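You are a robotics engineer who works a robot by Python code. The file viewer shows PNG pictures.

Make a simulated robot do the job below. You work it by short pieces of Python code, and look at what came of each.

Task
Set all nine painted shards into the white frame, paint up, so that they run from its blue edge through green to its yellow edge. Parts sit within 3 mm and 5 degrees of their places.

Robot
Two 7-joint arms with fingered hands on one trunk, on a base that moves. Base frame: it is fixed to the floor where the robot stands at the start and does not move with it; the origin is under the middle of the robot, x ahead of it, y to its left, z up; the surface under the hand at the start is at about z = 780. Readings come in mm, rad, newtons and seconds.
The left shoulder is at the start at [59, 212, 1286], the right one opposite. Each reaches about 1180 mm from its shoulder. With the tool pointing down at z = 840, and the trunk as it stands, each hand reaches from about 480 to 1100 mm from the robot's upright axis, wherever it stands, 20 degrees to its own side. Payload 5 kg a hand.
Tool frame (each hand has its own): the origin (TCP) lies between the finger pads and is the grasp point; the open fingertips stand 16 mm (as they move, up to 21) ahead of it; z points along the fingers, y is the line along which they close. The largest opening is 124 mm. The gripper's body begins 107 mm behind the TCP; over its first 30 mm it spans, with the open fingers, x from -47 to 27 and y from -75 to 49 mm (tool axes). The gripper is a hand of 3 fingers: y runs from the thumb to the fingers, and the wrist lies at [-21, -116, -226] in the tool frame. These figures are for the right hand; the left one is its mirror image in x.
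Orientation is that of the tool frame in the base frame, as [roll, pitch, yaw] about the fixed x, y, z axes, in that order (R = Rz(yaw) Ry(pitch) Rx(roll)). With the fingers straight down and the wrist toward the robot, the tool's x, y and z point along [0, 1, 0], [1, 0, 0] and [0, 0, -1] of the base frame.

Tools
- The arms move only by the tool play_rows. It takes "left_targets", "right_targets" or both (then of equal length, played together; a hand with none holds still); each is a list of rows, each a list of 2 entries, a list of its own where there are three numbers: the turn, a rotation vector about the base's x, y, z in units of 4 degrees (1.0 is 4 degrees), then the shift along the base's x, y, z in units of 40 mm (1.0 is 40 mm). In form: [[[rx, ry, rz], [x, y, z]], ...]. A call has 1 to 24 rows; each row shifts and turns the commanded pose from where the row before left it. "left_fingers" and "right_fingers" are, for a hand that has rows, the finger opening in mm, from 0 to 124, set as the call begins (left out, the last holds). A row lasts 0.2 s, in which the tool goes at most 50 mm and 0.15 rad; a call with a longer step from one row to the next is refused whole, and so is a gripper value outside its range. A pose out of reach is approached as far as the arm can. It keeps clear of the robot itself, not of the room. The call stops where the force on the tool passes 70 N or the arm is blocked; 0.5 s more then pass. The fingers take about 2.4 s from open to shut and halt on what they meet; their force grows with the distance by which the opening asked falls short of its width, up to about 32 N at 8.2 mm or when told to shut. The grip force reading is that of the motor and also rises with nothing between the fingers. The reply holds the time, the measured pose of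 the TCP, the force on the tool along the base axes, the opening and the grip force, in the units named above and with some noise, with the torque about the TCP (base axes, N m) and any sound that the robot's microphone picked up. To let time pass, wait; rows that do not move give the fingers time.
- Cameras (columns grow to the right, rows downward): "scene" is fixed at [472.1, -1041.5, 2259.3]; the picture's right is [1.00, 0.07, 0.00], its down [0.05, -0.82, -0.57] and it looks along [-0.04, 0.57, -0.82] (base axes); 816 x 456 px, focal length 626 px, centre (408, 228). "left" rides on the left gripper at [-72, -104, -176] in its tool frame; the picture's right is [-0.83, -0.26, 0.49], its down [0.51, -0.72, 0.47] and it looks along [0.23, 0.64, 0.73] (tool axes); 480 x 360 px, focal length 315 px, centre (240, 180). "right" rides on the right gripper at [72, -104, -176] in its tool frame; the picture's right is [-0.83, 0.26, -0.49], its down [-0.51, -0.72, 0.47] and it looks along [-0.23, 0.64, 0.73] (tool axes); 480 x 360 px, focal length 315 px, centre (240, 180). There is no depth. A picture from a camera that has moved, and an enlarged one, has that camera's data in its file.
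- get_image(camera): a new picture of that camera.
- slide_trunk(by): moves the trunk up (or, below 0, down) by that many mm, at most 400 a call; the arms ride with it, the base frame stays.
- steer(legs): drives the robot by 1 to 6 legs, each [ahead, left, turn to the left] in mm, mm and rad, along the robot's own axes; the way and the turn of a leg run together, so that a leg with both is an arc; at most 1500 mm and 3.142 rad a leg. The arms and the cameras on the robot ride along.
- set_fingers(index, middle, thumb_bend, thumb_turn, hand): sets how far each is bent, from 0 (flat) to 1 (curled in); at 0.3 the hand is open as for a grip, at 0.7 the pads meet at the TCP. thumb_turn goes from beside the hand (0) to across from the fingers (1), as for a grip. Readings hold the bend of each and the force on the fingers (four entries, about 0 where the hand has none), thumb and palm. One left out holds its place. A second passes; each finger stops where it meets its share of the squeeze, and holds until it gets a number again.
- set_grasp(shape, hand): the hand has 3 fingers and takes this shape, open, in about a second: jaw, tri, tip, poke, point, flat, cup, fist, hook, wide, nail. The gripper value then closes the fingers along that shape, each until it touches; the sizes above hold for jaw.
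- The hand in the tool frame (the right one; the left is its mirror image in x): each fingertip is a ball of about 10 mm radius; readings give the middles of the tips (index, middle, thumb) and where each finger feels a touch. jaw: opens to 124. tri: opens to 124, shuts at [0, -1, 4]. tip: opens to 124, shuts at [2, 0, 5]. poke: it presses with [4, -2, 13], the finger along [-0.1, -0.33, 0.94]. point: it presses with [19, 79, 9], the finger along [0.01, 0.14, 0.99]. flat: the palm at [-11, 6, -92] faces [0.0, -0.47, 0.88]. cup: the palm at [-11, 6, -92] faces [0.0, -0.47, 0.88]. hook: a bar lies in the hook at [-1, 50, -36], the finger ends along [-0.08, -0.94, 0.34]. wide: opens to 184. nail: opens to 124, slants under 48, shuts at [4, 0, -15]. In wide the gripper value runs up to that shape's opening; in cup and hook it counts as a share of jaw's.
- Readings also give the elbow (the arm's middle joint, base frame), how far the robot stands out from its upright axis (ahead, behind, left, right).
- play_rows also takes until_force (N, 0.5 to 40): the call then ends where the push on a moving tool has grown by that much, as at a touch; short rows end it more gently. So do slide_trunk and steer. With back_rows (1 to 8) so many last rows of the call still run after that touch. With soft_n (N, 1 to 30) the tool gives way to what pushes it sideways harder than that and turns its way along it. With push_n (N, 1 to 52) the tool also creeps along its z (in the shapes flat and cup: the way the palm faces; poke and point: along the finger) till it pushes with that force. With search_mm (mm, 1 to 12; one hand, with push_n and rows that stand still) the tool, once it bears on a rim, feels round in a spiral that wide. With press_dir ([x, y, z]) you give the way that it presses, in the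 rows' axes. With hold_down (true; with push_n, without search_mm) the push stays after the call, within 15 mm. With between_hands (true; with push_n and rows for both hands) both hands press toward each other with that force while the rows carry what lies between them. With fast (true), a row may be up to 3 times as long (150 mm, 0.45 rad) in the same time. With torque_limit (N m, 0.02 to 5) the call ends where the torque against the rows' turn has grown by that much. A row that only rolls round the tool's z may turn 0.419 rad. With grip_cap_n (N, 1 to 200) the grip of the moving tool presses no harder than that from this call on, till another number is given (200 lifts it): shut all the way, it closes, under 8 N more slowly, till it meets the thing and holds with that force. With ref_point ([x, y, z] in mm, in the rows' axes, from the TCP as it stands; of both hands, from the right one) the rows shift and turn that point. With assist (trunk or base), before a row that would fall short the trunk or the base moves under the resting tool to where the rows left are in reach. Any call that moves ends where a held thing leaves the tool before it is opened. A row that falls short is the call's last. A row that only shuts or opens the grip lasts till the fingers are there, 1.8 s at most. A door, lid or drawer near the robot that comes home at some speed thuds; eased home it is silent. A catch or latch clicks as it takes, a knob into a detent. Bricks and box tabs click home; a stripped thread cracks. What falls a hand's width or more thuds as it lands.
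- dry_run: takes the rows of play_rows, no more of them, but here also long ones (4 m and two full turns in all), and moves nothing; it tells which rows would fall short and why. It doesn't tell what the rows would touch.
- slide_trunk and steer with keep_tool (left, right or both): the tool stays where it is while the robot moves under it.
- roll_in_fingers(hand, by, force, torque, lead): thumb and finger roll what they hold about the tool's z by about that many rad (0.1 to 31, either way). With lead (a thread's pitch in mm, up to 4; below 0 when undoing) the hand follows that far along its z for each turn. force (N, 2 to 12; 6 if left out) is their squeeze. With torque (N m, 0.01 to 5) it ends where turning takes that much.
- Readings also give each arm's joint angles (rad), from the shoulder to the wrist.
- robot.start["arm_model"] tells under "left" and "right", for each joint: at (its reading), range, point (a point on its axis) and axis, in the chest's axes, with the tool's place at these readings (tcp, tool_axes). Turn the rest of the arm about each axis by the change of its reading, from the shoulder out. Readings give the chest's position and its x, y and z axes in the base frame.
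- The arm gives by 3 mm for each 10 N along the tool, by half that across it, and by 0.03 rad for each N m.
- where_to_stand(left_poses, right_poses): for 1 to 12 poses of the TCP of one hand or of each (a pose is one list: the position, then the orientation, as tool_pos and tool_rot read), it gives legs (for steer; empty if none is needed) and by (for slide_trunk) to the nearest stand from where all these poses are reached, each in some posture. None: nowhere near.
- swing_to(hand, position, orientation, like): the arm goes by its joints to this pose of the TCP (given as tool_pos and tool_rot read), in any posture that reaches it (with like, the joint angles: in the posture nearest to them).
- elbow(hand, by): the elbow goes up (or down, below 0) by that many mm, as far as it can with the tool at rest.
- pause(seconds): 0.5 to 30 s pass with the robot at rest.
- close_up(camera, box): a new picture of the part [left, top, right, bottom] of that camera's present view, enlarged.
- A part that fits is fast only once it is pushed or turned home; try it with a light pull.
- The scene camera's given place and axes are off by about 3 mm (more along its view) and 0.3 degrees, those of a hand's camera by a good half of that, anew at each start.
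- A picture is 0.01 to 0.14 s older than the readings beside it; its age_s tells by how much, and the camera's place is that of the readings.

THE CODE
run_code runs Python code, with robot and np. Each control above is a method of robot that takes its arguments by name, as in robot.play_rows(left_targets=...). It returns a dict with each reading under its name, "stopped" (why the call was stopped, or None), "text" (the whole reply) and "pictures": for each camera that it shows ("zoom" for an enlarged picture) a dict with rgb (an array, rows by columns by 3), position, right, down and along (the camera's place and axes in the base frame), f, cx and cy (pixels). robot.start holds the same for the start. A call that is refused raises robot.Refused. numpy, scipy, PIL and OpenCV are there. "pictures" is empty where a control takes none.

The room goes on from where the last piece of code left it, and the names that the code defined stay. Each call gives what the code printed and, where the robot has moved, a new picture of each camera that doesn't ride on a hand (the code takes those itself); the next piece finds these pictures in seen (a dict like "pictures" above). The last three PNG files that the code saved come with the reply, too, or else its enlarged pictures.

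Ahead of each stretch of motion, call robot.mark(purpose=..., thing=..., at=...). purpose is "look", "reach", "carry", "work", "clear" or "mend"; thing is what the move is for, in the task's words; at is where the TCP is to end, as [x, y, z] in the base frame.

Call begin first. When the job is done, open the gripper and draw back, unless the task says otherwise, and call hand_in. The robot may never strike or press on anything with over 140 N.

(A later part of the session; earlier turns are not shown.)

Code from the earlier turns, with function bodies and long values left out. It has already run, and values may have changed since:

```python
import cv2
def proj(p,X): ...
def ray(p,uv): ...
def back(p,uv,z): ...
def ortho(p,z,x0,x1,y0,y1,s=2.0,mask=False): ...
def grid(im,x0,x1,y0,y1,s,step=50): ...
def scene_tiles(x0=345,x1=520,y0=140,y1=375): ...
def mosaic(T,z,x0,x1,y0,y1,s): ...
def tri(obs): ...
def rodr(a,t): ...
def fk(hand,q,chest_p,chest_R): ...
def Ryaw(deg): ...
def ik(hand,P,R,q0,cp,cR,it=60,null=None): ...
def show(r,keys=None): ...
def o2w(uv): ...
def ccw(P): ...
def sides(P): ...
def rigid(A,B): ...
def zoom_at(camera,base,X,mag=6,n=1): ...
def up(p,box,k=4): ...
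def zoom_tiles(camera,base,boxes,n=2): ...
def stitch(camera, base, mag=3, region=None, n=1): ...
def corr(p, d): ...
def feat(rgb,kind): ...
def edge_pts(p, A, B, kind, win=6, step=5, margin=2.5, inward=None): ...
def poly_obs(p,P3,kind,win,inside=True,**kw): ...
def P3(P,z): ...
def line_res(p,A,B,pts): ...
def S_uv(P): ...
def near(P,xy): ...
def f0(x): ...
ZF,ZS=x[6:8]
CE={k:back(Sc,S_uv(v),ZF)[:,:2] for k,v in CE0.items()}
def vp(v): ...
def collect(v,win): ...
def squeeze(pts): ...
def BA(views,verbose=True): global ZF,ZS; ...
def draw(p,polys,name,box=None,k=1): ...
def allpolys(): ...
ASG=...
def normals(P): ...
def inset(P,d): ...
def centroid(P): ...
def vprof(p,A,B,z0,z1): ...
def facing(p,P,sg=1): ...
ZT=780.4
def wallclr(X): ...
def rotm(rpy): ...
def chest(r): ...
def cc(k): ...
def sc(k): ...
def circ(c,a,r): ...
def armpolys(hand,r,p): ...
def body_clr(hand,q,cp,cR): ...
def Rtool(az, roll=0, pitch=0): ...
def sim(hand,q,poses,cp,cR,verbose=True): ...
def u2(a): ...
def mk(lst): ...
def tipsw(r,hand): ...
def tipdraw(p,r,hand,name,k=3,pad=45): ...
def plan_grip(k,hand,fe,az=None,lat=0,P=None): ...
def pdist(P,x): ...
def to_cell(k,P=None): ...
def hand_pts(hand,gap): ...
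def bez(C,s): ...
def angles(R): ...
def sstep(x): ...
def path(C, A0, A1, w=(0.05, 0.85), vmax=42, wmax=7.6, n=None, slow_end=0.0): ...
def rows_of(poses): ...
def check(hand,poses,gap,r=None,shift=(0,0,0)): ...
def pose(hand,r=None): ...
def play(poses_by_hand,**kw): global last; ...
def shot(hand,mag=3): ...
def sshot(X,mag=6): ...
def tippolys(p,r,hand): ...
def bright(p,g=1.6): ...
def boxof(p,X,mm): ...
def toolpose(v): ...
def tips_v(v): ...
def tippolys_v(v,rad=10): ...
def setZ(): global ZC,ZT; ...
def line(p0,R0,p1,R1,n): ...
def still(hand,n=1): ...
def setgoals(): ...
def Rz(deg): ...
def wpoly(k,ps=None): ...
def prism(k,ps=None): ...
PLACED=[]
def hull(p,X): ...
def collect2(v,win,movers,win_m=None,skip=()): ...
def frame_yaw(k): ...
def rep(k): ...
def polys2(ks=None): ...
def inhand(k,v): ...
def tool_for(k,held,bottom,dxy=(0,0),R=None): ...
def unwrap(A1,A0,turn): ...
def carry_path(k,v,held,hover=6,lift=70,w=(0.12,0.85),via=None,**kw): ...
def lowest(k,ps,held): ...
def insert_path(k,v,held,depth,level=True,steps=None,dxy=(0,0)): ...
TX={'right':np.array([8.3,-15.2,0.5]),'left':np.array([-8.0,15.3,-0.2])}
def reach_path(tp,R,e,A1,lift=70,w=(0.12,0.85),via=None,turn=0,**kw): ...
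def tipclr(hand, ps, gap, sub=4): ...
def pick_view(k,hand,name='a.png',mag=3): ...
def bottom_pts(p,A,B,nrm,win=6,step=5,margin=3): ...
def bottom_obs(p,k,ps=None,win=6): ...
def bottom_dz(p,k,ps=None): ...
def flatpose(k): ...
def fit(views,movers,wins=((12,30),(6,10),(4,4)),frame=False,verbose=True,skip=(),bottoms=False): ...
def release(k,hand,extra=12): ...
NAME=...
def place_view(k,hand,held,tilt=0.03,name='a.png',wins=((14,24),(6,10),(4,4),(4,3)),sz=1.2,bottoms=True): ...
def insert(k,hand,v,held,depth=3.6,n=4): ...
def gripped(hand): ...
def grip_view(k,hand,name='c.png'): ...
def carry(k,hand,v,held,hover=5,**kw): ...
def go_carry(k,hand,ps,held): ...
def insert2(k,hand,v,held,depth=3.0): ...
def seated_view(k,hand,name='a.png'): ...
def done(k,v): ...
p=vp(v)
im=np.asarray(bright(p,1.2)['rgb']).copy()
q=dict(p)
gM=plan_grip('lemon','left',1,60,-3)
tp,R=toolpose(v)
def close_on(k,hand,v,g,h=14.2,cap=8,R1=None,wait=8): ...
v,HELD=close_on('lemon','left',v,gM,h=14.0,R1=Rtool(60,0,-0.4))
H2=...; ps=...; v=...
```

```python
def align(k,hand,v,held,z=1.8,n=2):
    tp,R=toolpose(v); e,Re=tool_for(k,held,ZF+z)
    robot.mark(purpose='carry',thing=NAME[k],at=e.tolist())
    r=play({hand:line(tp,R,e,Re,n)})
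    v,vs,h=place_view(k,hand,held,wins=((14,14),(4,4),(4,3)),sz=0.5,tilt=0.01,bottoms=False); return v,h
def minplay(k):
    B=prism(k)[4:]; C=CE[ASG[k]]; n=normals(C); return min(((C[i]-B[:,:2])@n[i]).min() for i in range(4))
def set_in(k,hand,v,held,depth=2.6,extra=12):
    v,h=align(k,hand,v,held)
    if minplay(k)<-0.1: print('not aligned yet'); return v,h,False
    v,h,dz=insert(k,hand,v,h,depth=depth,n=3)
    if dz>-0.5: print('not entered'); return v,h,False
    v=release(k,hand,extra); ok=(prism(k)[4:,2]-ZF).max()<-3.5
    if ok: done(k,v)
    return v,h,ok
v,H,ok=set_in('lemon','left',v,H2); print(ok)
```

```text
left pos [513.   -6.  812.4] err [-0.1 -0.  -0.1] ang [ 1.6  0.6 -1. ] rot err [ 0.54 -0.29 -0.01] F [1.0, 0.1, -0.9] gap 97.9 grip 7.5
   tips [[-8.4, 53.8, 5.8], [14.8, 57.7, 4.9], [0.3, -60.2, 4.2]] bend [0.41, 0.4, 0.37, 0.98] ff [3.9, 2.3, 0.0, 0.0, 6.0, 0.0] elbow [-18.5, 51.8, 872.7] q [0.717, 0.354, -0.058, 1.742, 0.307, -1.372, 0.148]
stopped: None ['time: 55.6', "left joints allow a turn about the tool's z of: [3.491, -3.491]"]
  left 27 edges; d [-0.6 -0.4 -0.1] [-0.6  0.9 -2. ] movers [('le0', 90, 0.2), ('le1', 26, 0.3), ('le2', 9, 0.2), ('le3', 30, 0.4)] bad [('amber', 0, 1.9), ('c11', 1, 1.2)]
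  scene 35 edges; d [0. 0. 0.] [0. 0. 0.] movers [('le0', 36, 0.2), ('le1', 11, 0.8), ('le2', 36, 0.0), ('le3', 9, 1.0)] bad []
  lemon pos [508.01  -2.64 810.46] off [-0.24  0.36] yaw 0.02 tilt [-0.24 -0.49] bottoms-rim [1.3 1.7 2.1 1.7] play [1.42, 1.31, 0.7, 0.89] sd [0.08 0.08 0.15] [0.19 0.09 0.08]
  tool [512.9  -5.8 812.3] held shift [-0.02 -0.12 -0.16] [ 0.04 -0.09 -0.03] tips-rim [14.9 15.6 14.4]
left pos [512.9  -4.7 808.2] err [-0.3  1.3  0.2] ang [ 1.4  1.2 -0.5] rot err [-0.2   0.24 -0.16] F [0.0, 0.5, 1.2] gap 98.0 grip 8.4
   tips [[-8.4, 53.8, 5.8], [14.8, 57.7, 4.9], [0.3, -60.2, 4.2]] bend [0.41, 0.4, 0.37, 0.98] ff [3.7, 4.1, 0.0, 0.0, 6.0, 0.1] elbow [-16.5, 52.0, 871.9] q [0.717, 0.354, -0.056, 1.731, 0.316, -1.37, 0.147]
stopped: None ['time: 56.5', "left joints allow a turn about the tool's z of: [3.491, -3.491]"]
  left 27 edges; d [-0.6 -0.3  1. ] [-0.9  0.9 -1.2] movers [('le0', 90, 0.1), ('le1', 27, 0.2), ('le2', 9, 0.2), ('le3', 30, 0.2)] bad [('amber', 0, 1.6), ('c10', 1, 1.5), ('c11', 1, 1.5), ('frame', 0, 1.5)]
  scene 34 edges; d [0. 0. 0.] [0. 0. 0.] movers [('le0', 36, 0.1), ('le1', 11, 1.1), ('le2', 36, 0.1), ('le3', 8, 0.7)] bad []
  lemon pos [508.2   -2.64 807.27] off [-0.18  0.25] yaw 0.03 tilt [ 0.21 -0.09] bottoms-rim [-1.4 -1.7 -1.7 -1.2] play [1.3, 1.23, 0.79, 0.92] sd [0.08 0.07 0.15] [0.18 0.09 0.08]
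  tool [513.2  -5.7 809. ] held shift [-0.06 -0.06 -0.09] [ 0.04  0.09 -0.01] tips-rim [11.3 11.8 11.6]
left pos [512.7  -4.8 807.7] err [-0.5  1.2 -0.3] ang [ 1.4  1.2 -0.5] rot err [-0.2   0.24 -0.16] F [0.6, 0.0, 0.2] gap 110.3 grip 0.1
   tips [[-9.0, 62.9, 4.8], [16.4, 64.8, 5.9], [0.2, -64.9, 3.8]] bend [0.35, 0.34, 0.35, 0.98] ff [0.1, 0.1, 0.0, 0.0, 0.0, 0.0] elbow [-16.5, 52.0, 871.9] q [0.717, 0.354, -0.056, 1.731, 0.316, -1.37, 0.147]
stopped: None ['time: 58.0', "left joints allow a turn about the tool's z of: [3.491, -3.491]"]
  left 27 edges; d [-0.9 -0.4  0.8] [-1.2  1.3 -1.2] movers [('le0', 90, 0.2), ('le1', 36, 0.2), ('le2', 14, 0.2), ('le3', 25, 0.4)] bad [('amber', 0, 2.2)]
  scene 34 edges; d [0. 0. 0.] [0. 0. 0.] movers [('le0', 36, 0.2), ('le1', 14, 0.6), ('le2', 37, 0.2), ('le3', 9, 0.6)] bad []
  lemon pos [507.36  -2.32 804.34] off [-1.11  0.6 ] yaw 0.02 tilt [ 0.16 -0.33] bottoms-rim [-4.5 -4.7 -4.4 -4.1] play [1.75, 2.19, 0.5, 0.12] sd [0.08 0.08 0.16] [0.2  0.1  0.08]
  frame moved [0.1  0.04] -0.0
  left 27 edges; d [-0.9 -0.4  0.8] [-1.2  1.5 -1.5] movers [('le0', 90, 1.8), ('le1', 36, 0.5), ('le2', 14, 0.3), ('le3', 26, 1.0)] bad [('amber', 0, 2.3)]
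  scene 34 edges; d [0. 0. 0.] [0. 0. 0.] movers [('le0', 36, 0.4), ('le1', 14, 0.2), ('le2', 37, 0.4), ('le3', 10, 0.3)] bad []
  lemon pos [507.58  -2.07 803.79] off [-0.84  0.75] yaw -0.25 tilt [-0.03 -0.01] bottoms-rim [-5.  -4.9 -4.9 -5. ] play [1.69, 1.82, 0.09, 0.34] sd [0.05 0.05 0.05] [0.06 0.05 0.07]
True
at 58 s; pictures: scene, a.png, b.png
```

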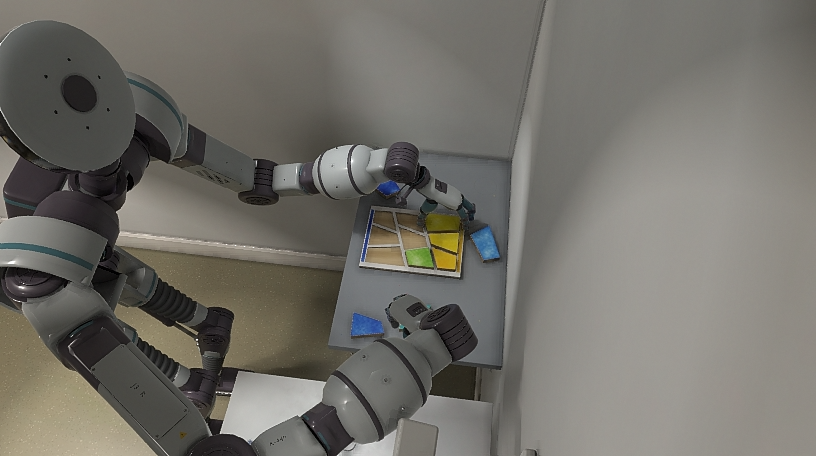

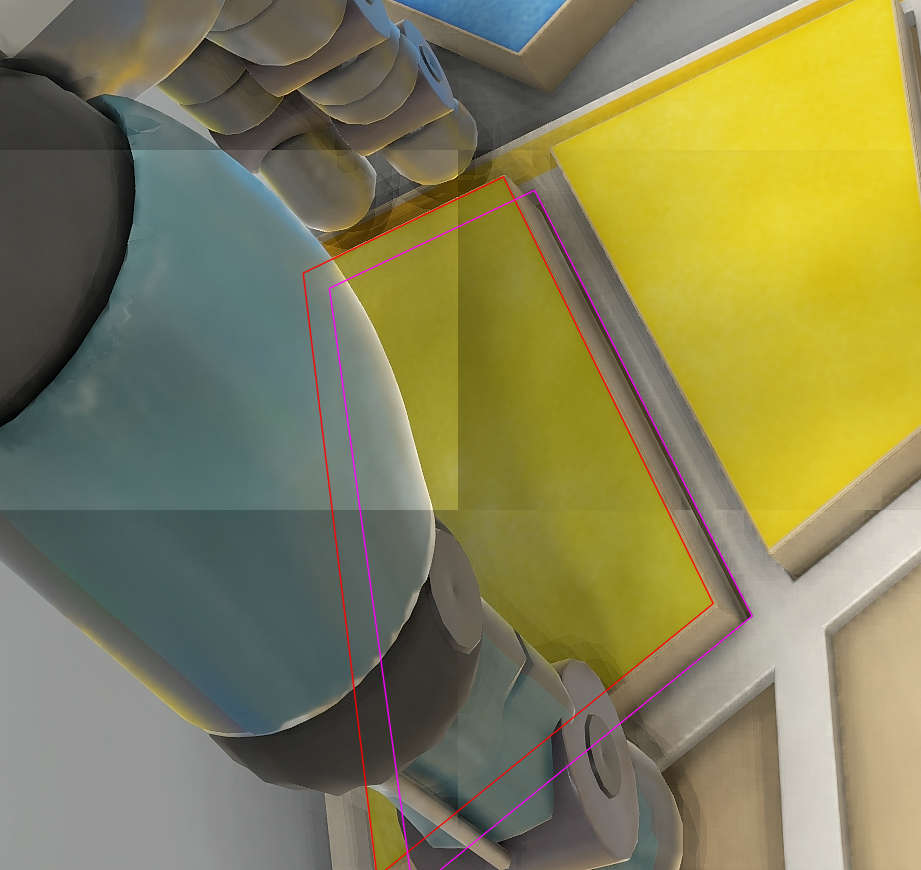

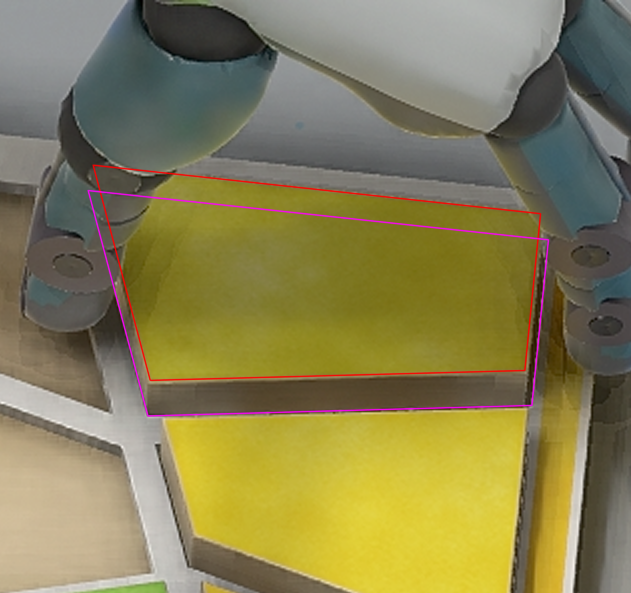

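```python
gS=plan_grip('sky','left',0,18,6); print(gS)
ey=u2(18); yf=gS['ys'][:2].max()
tS=np.r_[gS['xy'],0]+ey*(yf+3.5-71)      # fingers at 71 stand 3.5 mm off the shard
print('TCP',tS,'thumb touches at y',71-3.5-(gS['gap']+20))
K=np.array([[4,91,-40],[28,91,-40],[-21,80,-15],[-21,80,-40],[-18,82,5]],float); print('knuckle to wall',wallclr(tS+K@Rtool(18).T).round(1))
tp,R=toolpose(v); e=tS-ey*7+[0,0,833]
ps=path([tp,tp+[0,0,60],e+[-25,10,40],e],angles(R),(18,0,-0.3),w=(0.2,0.9),vmax=30,slow_end=0.5); check('left',ps,110); print(tipclr('left',ps,110))
robot.mark(purpose='reach',thing=NAME['sky'],at=e.tolist())
r=play({'left':ps})
r=robot.set_fingers(index=0.3,middle=0.3,thumb_bend=0.67,hand='left'); last=r; show(r,['left_'])
v=pick_view('sky','left',mag=4)
vs=sshot([660,-50,830]); p=vp(vs); tp,R=toolpose(v)
wl=np.array([[716+(y-259)*0.0626,y,z] for y,z in [(-120,780),(20,780),(20,880),(-120,880)]])
draw(bright(p,1.3),polys2(['sky'])+[(wl,(0,255,255))]+[(circ(c,c-np.array(p['position']),10),(255,255,0)) for c in tips_v(v)]+[(circ(tp+R@c,np.array([0,0,1.]),1),(255,0,255)) for c in K],'b.png',boxof(p,np.array([640,-55,830.]),90),2.5)
```

```text
{'k': 'sky', 'hand': 'left', 'az': 18, 'xy': array([631.2259281 , -55.21799438]), 'gap': np.float64(57.15825114054287), 'ys': array([ 37.39928797,  38.57912557, -38.57912557]), 'margins': [(52, 57), (75, 34), (31, 58)]}
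TCP [603.72054202 -64.15503608   0.        ] thumb touches at y -9.658251140542873
knuckle to wall [ 8.7 17.6  9.8  9.8  9. ]
left rows 8 max step 24.3 4.4 err 0 {'el': 174, 'bul': 172, 'wr': 172, 'cam': 156, 'hand': 19} elbow [ 72. -20. 895.] [ 0.92  0.2  -0.16  1.55 -0.01 -1.44  0.44]
{'yellow': 14.5, 'lemon': 3.6, 'frame': 3.0}
left pos [596.7 -64.7 832.3] err [-0.4  1.6 -0.7] ang [17.9  0.3 -0.3] rot err [-0.28 -0.05 -0.11] F [-0.2, 0.8, -0.3] gap 112.2 grip 0.1
   tips [[-9.2, 63.5, 6.1], [16.4, 64.8, 5.9], [0.0, -66.3, 4.5]] bend [0.34, 0.35, 0.34, 0.98] ff [0.0, 0.0, 0.0, 0.0, 0.0, 0.0] elbow [71.7, -11.0, 896.4] q [0.916, 0.222, -0.183, 1.543, 0.016, -1.433, 0.461]
stopped: None ['time: 60.1', "left joints allow a turn about the tool's z of: [2.618, -2.443]"]
stopped: None
  left_tool_pos [596.7, -65.1, 832.4]
  left_tool_rot [3.136, 0.006, 1.882]
  left_force [0.0, -0.2, 0.7]
  left_mean force [-0.17, -0.06, 0.02]
  left_torque [-0.04, 0.02, 0.01]
  left_finger_gap 91.5
  left_finger_force 0.0
  left_shape fingers
  left_bend [0.34, 0.3, 0.35, 0.98]
  left_finger forces [0.0, 0.0, 0.0, 0.0, 0.0, 0.0]
  left_fingertips [[-8.3, 65.3, 6.0], [16.0, 70.8, 5.3], [-3.2, -42.1, 7.2]]
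  left_joint angles [0.916, 0.222, -0.183, 1.543, 0.016, -1.433, 0.461]
  left_elbow [70.0, -10.9, 900.5]
  left 16 edges; d [-1.   0.2  1.1] [ 2.3 -0.1 -0.7] movers [('sk0', 75, 0.1), ('sk2', 75, 0.4), ('sk3', 35, 0.0)] bad [('yellow', 2, 1.4), ('amber', 0, 1.3), ('c22', 0, 1.3), ('frame', 1, 1.8)]
  scene 21 edges; d [0. 0. 0.] [0. 0. 0.] movers [('sk0', 38, 0.4), ('sk1', 24, 0.1), ('sk2', 32, 0.4), ('sk3', 18, 0.2)] bad []
  sky pos [633.86 -60.79 796.05] off [279.59  54.19] yaw 108.54 tilt [-0.02 -0.  ] bottoms-rim [-12.7 -12.7 -12.7 -12.7] play [46.76, -262.52, -59.85, 280.97] sd [0.07 0.06 0.05] [0.05 0.05 0.09]
  tool [596.6 -66.1 832.5] [17.9  0.3 -0.3] tips above table [47.  47.6 45.2]
at 61 s; pictures: scene, a.png, b.png
```

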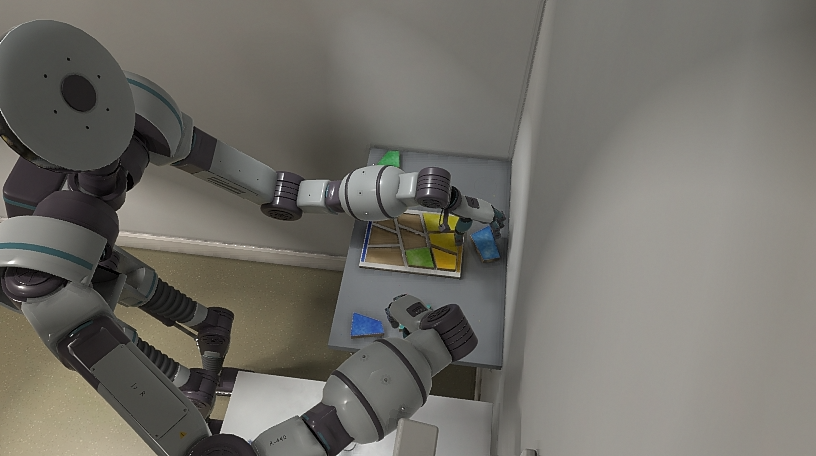

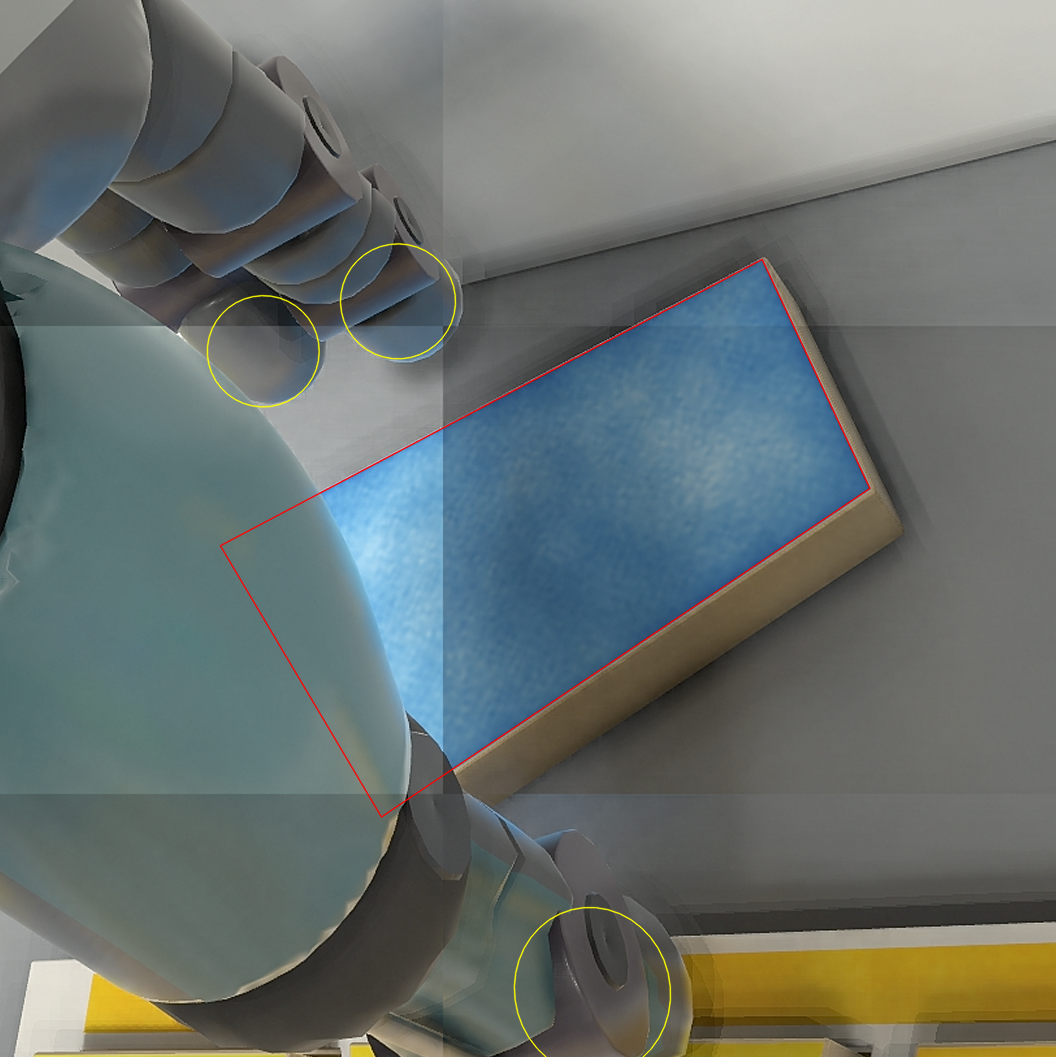

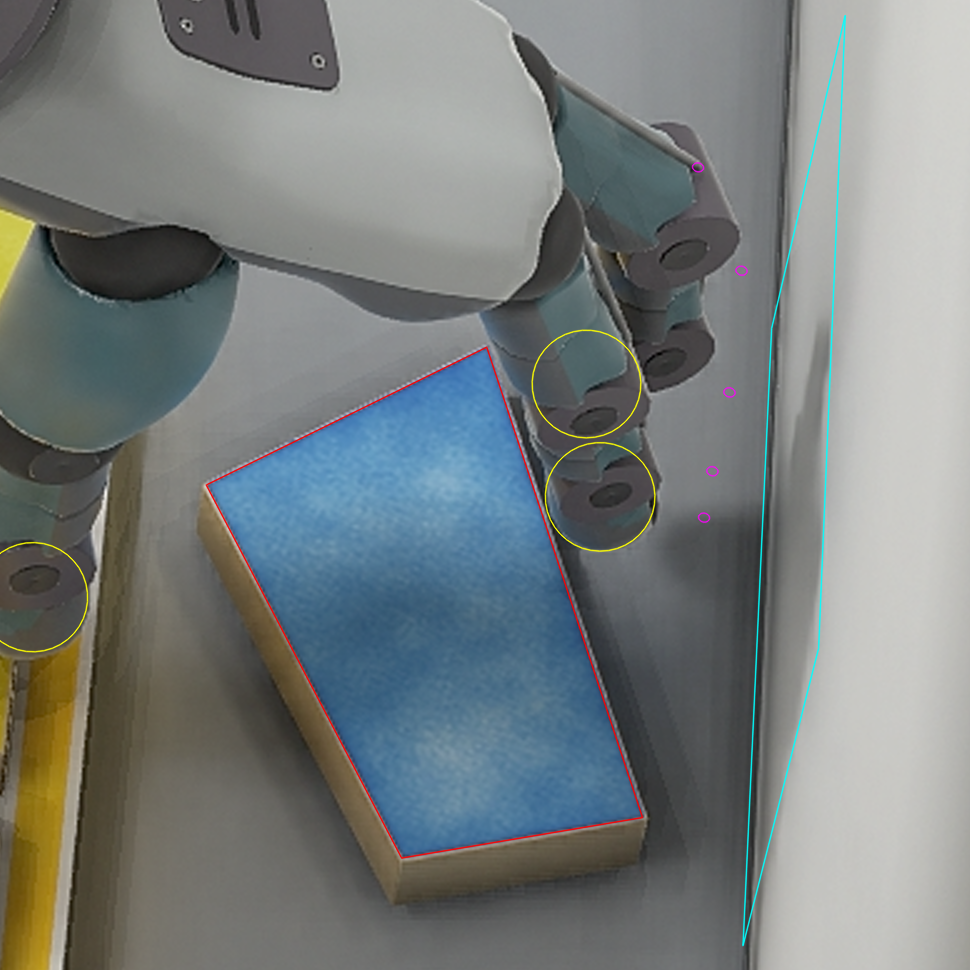

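```python
print([l for l in last['text'].split('\n') if not l.startswith(('right_','trunk travel','robot x','stands out','chest'))])
r=robot.pause(seconds=0.6); last=r; show(r,['time','left_fing','left_bend','left_shape'])
```

```text
['time: 61.3', 'left_tool_pos: [596.7, -65.1, 832.4]', 'left_tool_rot: [3.136, 0.006, 1.882]', 'left_force: [0.0, -0.2, 0.7]', 'left_mean force: [-0.17, -0.06, 0.02]', 'left_torque: [-0.04, 0.02, 0.01]', 'left_finger_gap: 91.5', 'left_finger_force: 0.0', 'left_shape: fingers', 'left_bend: [0.34, 0.3, 0.35, 0.98]', 'left_finger forces: [0.0, 0.0, 0.0, 0.0, 0.0, 0.0]', 'left_fingertips: [[-8.3, 65.3, 6.0], [16.0, 70.8, 5.3], [-3.2, -42.1, 7.2]]', 'left_joint angles: [0.916, 0.222, -0.183, 1.543, 0.016, -1.433, 0.461]', 'left_elbow: [70.0, -10.9, 900.5]']
stopped: None
  time 61.9
  left_finger_gap 83.6
  left_finger_force 0.1
  left_shape fingers
  left_bend [0.31, 0.3, 0.36, 0.98]
  left_finger forces [0.0, 0.0, 0.0, 0.0, 0.0, 0.0]
  left_fingertips [[-8.0, 70.8, 4.4], [16.0, 70.8, 5.3], [-5.0, -27.5, 7.3]]
at 62 s; pictures: scene
```

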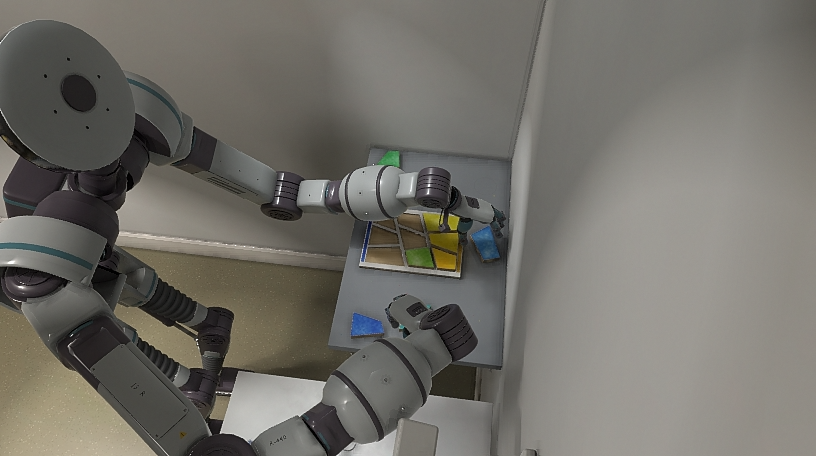

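```python
r=robot.pause(seconds=1.2); last=r; show(r,['time','left_fing','left_bend','left_shape'])
v=pick_view('sky','left',mag=4)
vs=sshot([650,-50,830]); p=vp(vs); tp,R=toolpose(v)
draw(bright(p,1.3),polys2(['sky'])+[(wl,(0,255,255))]+[(circ(c,c-np.array(p['position']),10),(255,255,0)) for c in tips_v(v)]+[(circ(tp+R@c,np.array([0,0,1.]),1),(255,0,255)) for c in K],'b.png',boxof(p,np.array([630,-55,830.]),90),2.5)
```

```text
stopped: None
  time 63.1
  left_finger_gap 84.5
  left_finger_force 0.0
  left_shape fingers
  left_bend [0.31, 0.3, 0.36, 0.98]
  left_finger forces [0.0, 0.1, 0.0, 0.0, 0.0, 0.1]
  left_fingertips [[-8.0, 70.8, 4.4], [16.0, 70.8, 5.3], [-5.0, -27.5, 7.3]]
  left 16 edges; d [-1.   0.1  1.1] [ 2.2 -0.2 -0.6] movers [('sk0', 74, 0.1), ('sk2', 67, 0.4), ('sk3', 35, 0.1)] bad [('yellow', 2, 1.4), ('amber', 0, 1.3), ('frame', 1, 1.8)]
  scene 21 edges; d [0. 0. 0.] [0. 0. 0.] movers [('sk0', 38, 0.4), ('sk1', 24, 0.0), ('sk2', 32, 0.5), ('sk3', 18, 0.2)] bad []
  sky pos [633.86 -60.79 796.04] off [279.59  54.19] yaw 108.52 tilt [-0.04 -0.  ] bottoms-rim [-12.7 -12.7 -12.7 -12.7] play [46.75, -262.55, -59.84, 280.99] sd [0.06 0.06 0.05] [0.05 0.05 0.09]
  tool [596.6 -66.1 832.5] [17.9  0.3 -0.3] tips above table [48.7 47.6 45.2]
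at 63 s; pictures: scene, a.png, b.png
```

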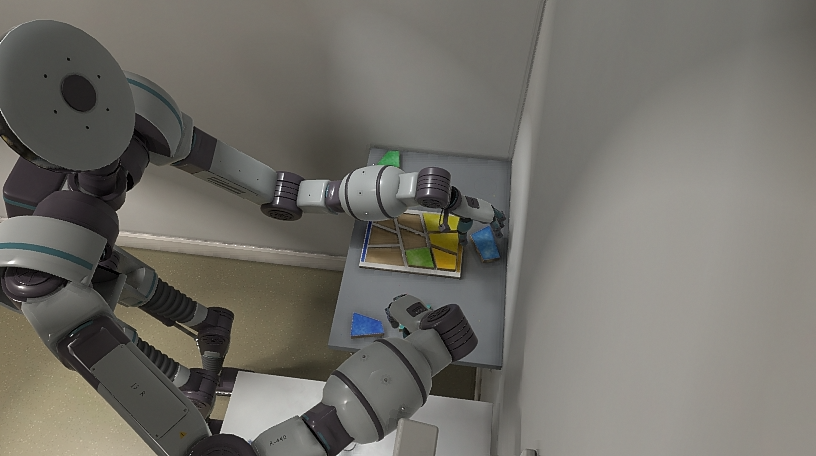

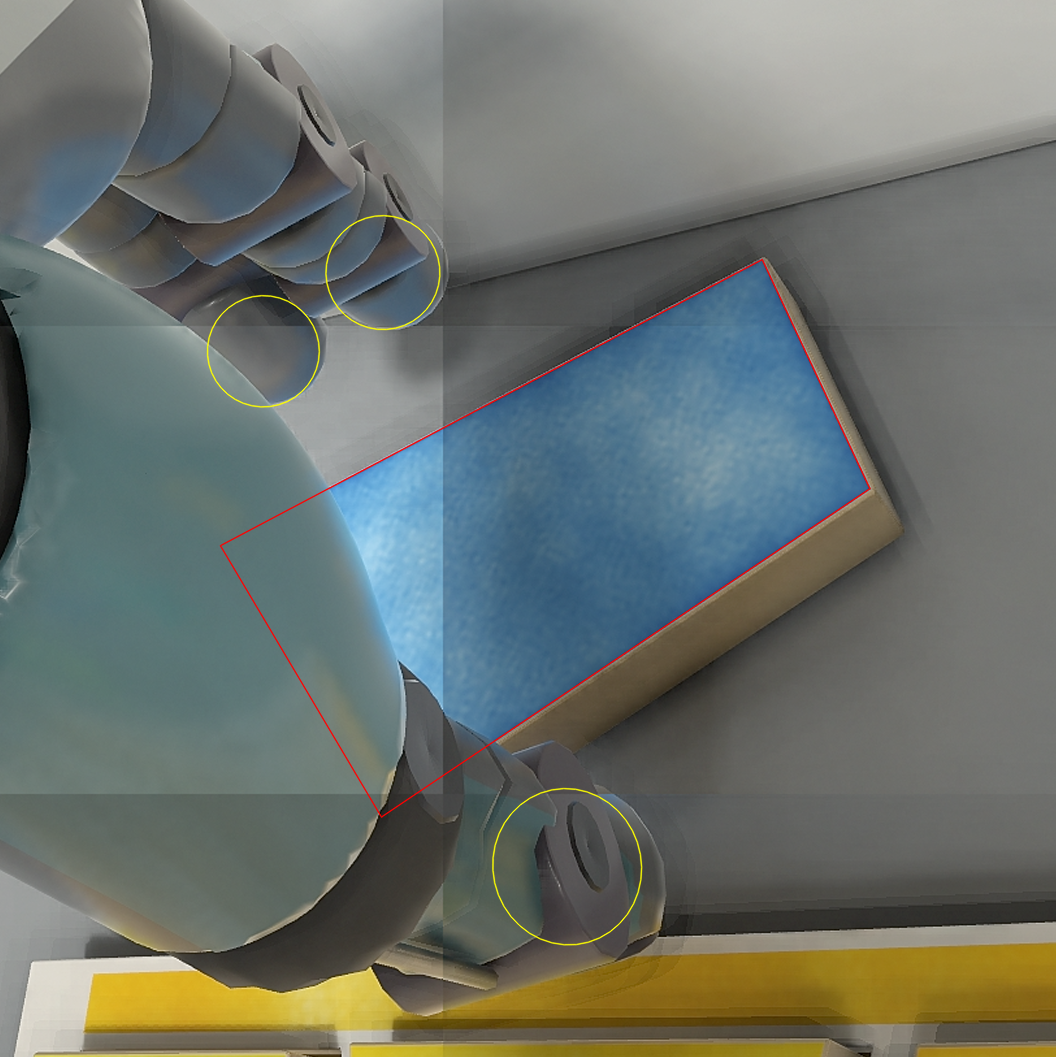

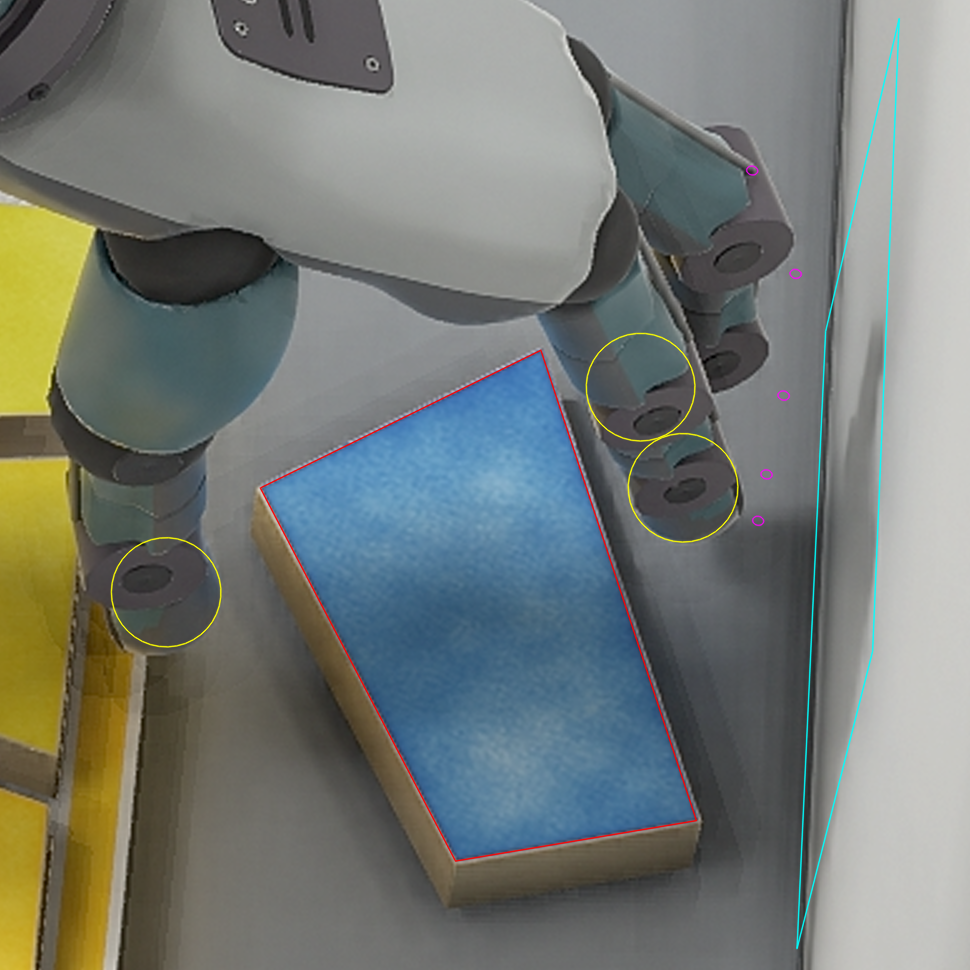

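```python
r=robot.set_fingers(thumb_bend=0.67,thumb_turn=1.0,hand='left'); last=r; show(r,['time','left_fing','left_bend','left_shape'])
print([l for l in last['text'].split('\n') if not l.startswith(('right_','left_','trunk travel','robot x','stands out','chest'))])
```

```text
stopped: None
  time 64.3
  left_finger_gap 76.2
  left_finger_force 0.0
  left_shape fingers
  left_bend [0.31, 0.3, 0.44, 1.0]
  left_finger forces [0.0, 0.0, 0.1, 0.0, 0.1, 0.1]
  left_fingertips [[-8.0, 70.8, 4.4], [16.0, 70.8, 5.3], [1.0, -20.3, 4.8]]
['time: 64.3']
at 64 s; pictures: scene
```

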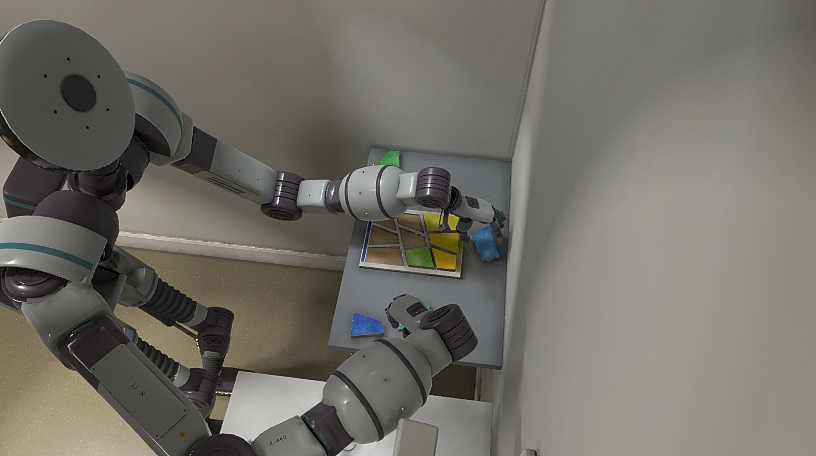

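```python
tp,R=toolpose(v); e=tS+ey*1.0+[0,0,ZT+29+4.8]; print(e-tp)
robot.mark(purpose='reach',thing=NAME['sky'],at=[e[0],e[1],799])
r=play({'left':line(tp,R,e,Rtool(18,0,-0.2),5)},until_force=3)
v=pick_view('sky','left',mag=4); T=tips_v(v); tp,R=toolpose(v)
print('tips to shard',[round(pdist(prism('sky')[:4,:2],t[:2])-10,1) for t in T],'thumb to frame',round(pdist(CE['frame'],T[2,:2])-10,1),'knuckle',wallclr(tp+K@R.T).round(1))
vs=sshot([650,-50,830]); p=vp(vs)
draw(bright(p,1.3),polys2(['sky'])+[(wl,(0,255,255))]+[(circ(c,c-np.array(p['position']),10),(255,255,0)) for c in tips_v(v)]+[(circ(tp+R@c,np.array([0,0,1.]),1),(255,0,255)) for c in K],'b.png',boxof(p,np.array([630,-55,830.]),90),2.5)
```

```text
[  8.03358254   2.24857859 -18.80687101]
left pos [605.4 -63.8 815.2] err [0.7 0.  1.5] ang [18.  -0.3 -0.3] rot err [ 0.31 -0.03  0.  ] F [0.0, 0.3, 1.0] gap 67.6 grip 0.0
   tips [[-8.0, 70.8, 4.4], [16.0, 70.8, 5.3], [-1.3, -11.4, 2.1]] bend [0.31, 0.3, 0.67, 1.0] ff [0.1, 0.1, 0.1, 0.0, 0.0, 0.1] elbow [73.5, -14.4, 900.0] q [0.922, 0.218, -0.188, 1.492, 0.005, -1.389, 0.461]
stopped: None ['time: 65.8', "left joints allow a turn about the tool's z of: [2.443, -2.269]"]
  left 15 edges; d [-0.5  0.8  0.5] [ 2.6  0.1 -0.3] movers [('sk0', 75, 0.0), ('sk2', 55, 0.4), ('sk3', 38, 0.2)] bad [('frame', 1, 2.2)]
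  scene 22 edges; d [0. 0. 0.] [0. 0. 0.] movers [('sk0', 37, 0.6), ('sk1', 20, 0.2), ('sk2', 21, 0.6), ('sk3', 18, 0.1)] bad []
  sky pos [633.8  -60.74 796.03] off [279.54  54.25] yaw 108.47 tilt [-0.06 -0.01] bottoms-rim [-12.7 -12.7 -12.8 -12.7] play [46.81, -262.57, -59.89, 280.96] sd [0.07 0.06 0.05] [0.05 0.05 0.1 ]
  tool [605.6 -63.5 813.8] [17.9 -0.2 -0.4] tips above table [30.  29.2 31.7]
tips to shard [np.float64(6.7), np.float64(5.5), np.float64(-0.2)] thumb to frame 14.0 knuckle [ 7.1 15.8  8.   8.2  7.1]
at 66 s; pictures: scene, a.png, b.png
```

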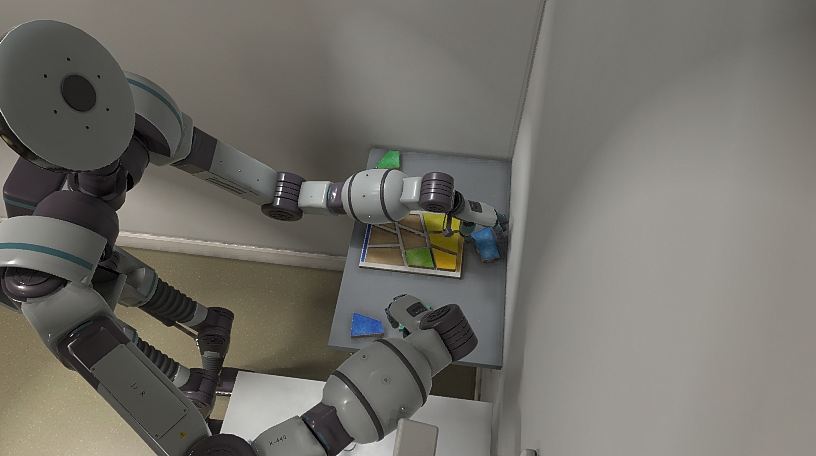

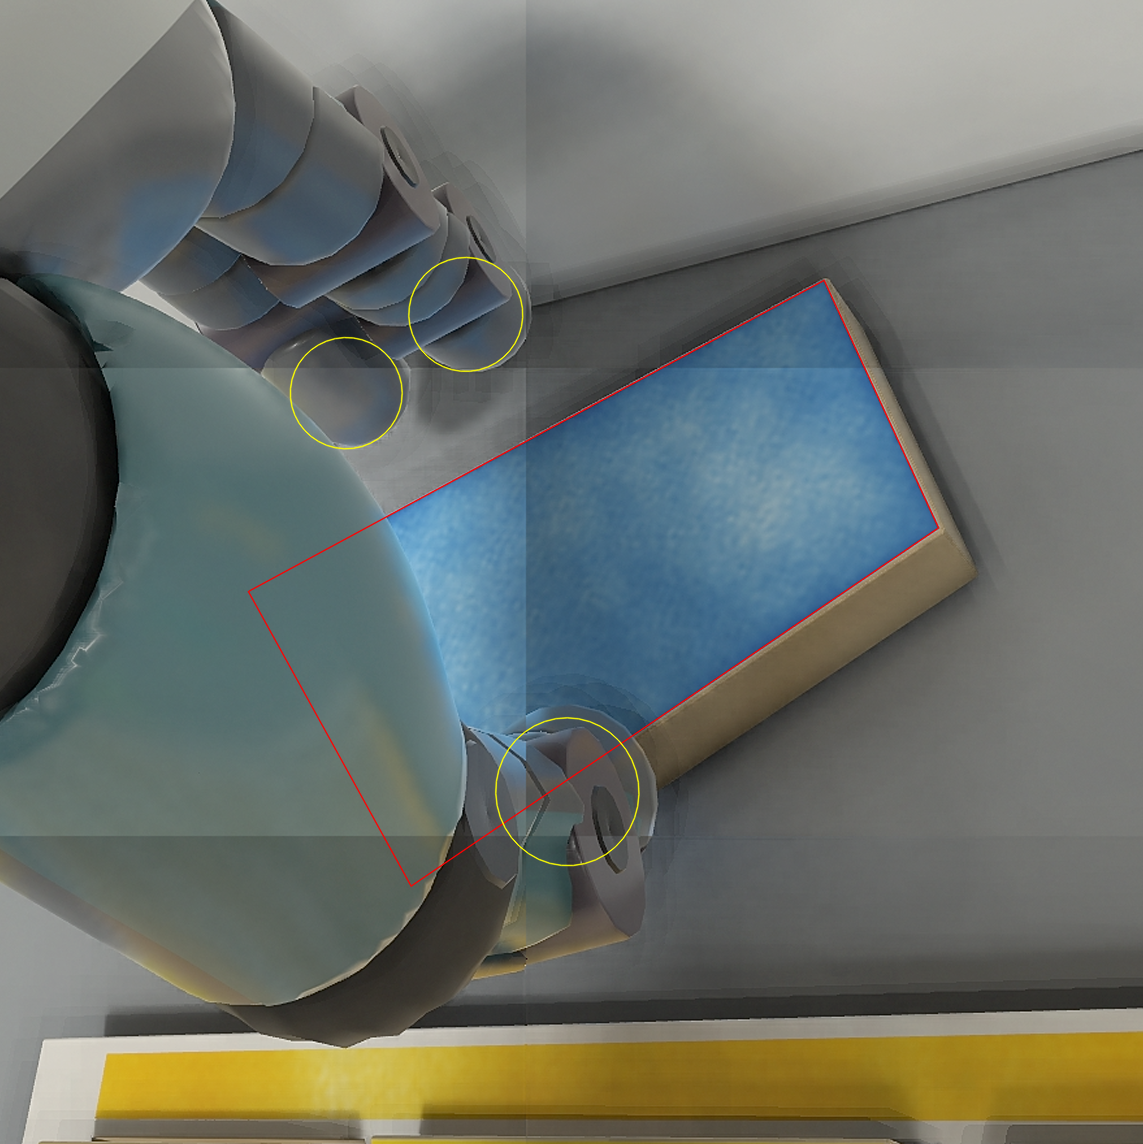

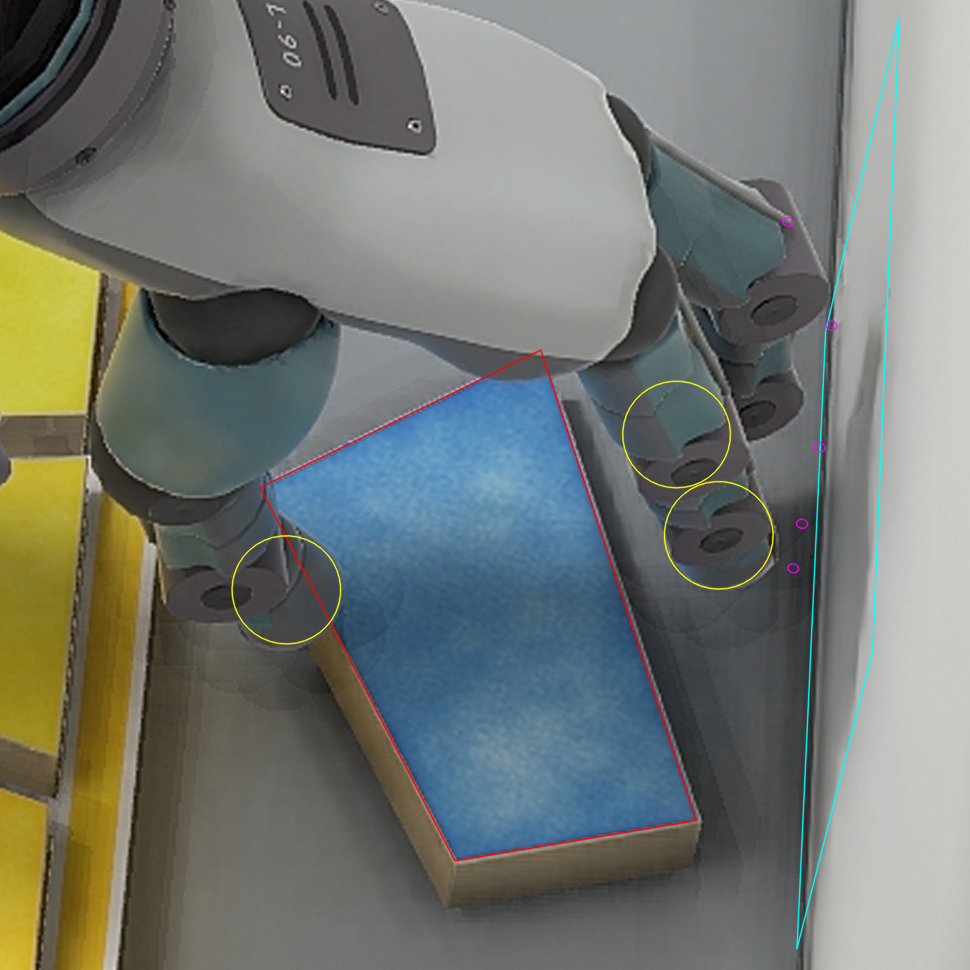

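```python
tp,R=toolpose(v); FT=np.array(last['left_fingertips']); mid_t=(FT[:2].mean(0)+FT[2])/2; mid=tp+R@mid_t
R1=Rtool(18,-0.8,-2.2); m1=np.r_[(mid-ey*2.8)[:2],ZT+14.2]; e=m1-R1@mid_t; print(e-tp,(e+FT@R1.T)[:,2]-ZT)
ps=[(tp,R),(e+[0,0,12.5],R1)]+line(e+[0,0,12.5],R1,e,R1,4)[1:]
robot.mark(purpose='reach',thing=NAME['sky'],at=e.tolist())
r=play({'left':ps},until_force=3)
v=pick_view('sky','left',mag=4); T=tips_v(v); tp,R=toolpose(v)
print('tips to shard',[round(pdist(prism('sky')[:4,:2],t[:2])-10,1) for t in T],'thumb to frame',round(pdist(CE['frame'],T[2,:2])-10,1),'knuckle',wallclr(tp+K@R.T).round(1))
if r['stopped'] is None and abs((T[:,2]-ZT).mean()-14.2)<1.2:
    r=robot.set_fingers(index=0.44,middle=0.44,thumb_bend=0.68,hand='left'); last=r; show(r,['time','left_fing','left_bend','left_touch','left_force'])
```

```text
[ -2.7138858   -0.96840396 -17.41173745] [14.72281068 14.15865404 13.95926764]
left pos [601.5 -64.7 795.8] err [-1.4 -0.2 -0.6] ang [17.9 -0.3 -1.9] rot err [-0.52  0.12 -0.05] F [0.3, 0.3, 1.4] gap 67.4 grip 0.3
   tips [[-8.0, 70.8, 4.4], [16.0, 70.8, 5.3], [-1.6, -11.0, 1.5]] bend [0.31, 0.3, 0.67, 1.0] ff [0.0, 0.1, 0.1, 0.1, 0.6, 0.0] elbow [60.3, -14.1, 891.2] q [0.888, 0.216, -0.195, 1.494, -0.017, -1.337, 0.478]
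stopped: None ['time: 67.2', "left joints allow a turn about the tool's z of: [2.443, -2.269]"]
  left 15 edges; d [-0.3  1.4  0.2] [ 3.2 -0.5 -0.4] movers [('sk0', 74, 0.1), ('sk2', 73, 0.3), ('sk3', 37, 0.1)] bad [('amber', 2, 1.3), ('frame', 1, 2.8)]
  scene 20 edges; d [0. 0. 0.] [0. 0. 0.] movers [('sk0', 22, 0.6), ('sk1', 10, 0.2), ('sk2', 32, 0.6), ('sk3', 18, 0.0)] bad []
  sky pos [633.78 -60.71 796.  ] off [279.52  54.28] yaw 108.51 tilt [-0.08 -0.02] bottoms-rim [-12.7 -12.7 -12.8 -12.8] play [46.84, -262.52, -59.93, 280.92] sd [0.07 0.06 0.05] [0.05 0.05 0.1 ]
  tool [602.3 -65.3 795.3] [17.9 -0.3 -2. ] tips above table [13.4 12.7 13.5]
tips to shard [np.float64(3.2), np.float64(2.0), np.float64(3.0)] thumb to frame 11.4 knuckle [11.2 20.  11.5 12.3 10.2]
stopped: None
  time 68.3
  left_force [-0.3, -0.1, 0.3]
  left_finger_gap 66.9
  left_finger_force 2.0
  left_bend [0.3, 0.35, 0.67, 1.0]
  left_finger forces [0.0, 1.9, 0.1, 0.1, 2.1, 0.0]
  left_fingertips [[-9.1, 70.3, 4.0], [16.0, 63.0, 5.1], [-0.8, -10.7, 1.4]]
  left_touch [None, [16.6, 55.1, 5.7], [-0.1, -3.7, 3.6]]
at 68 s; pictures: scene, a.png
```

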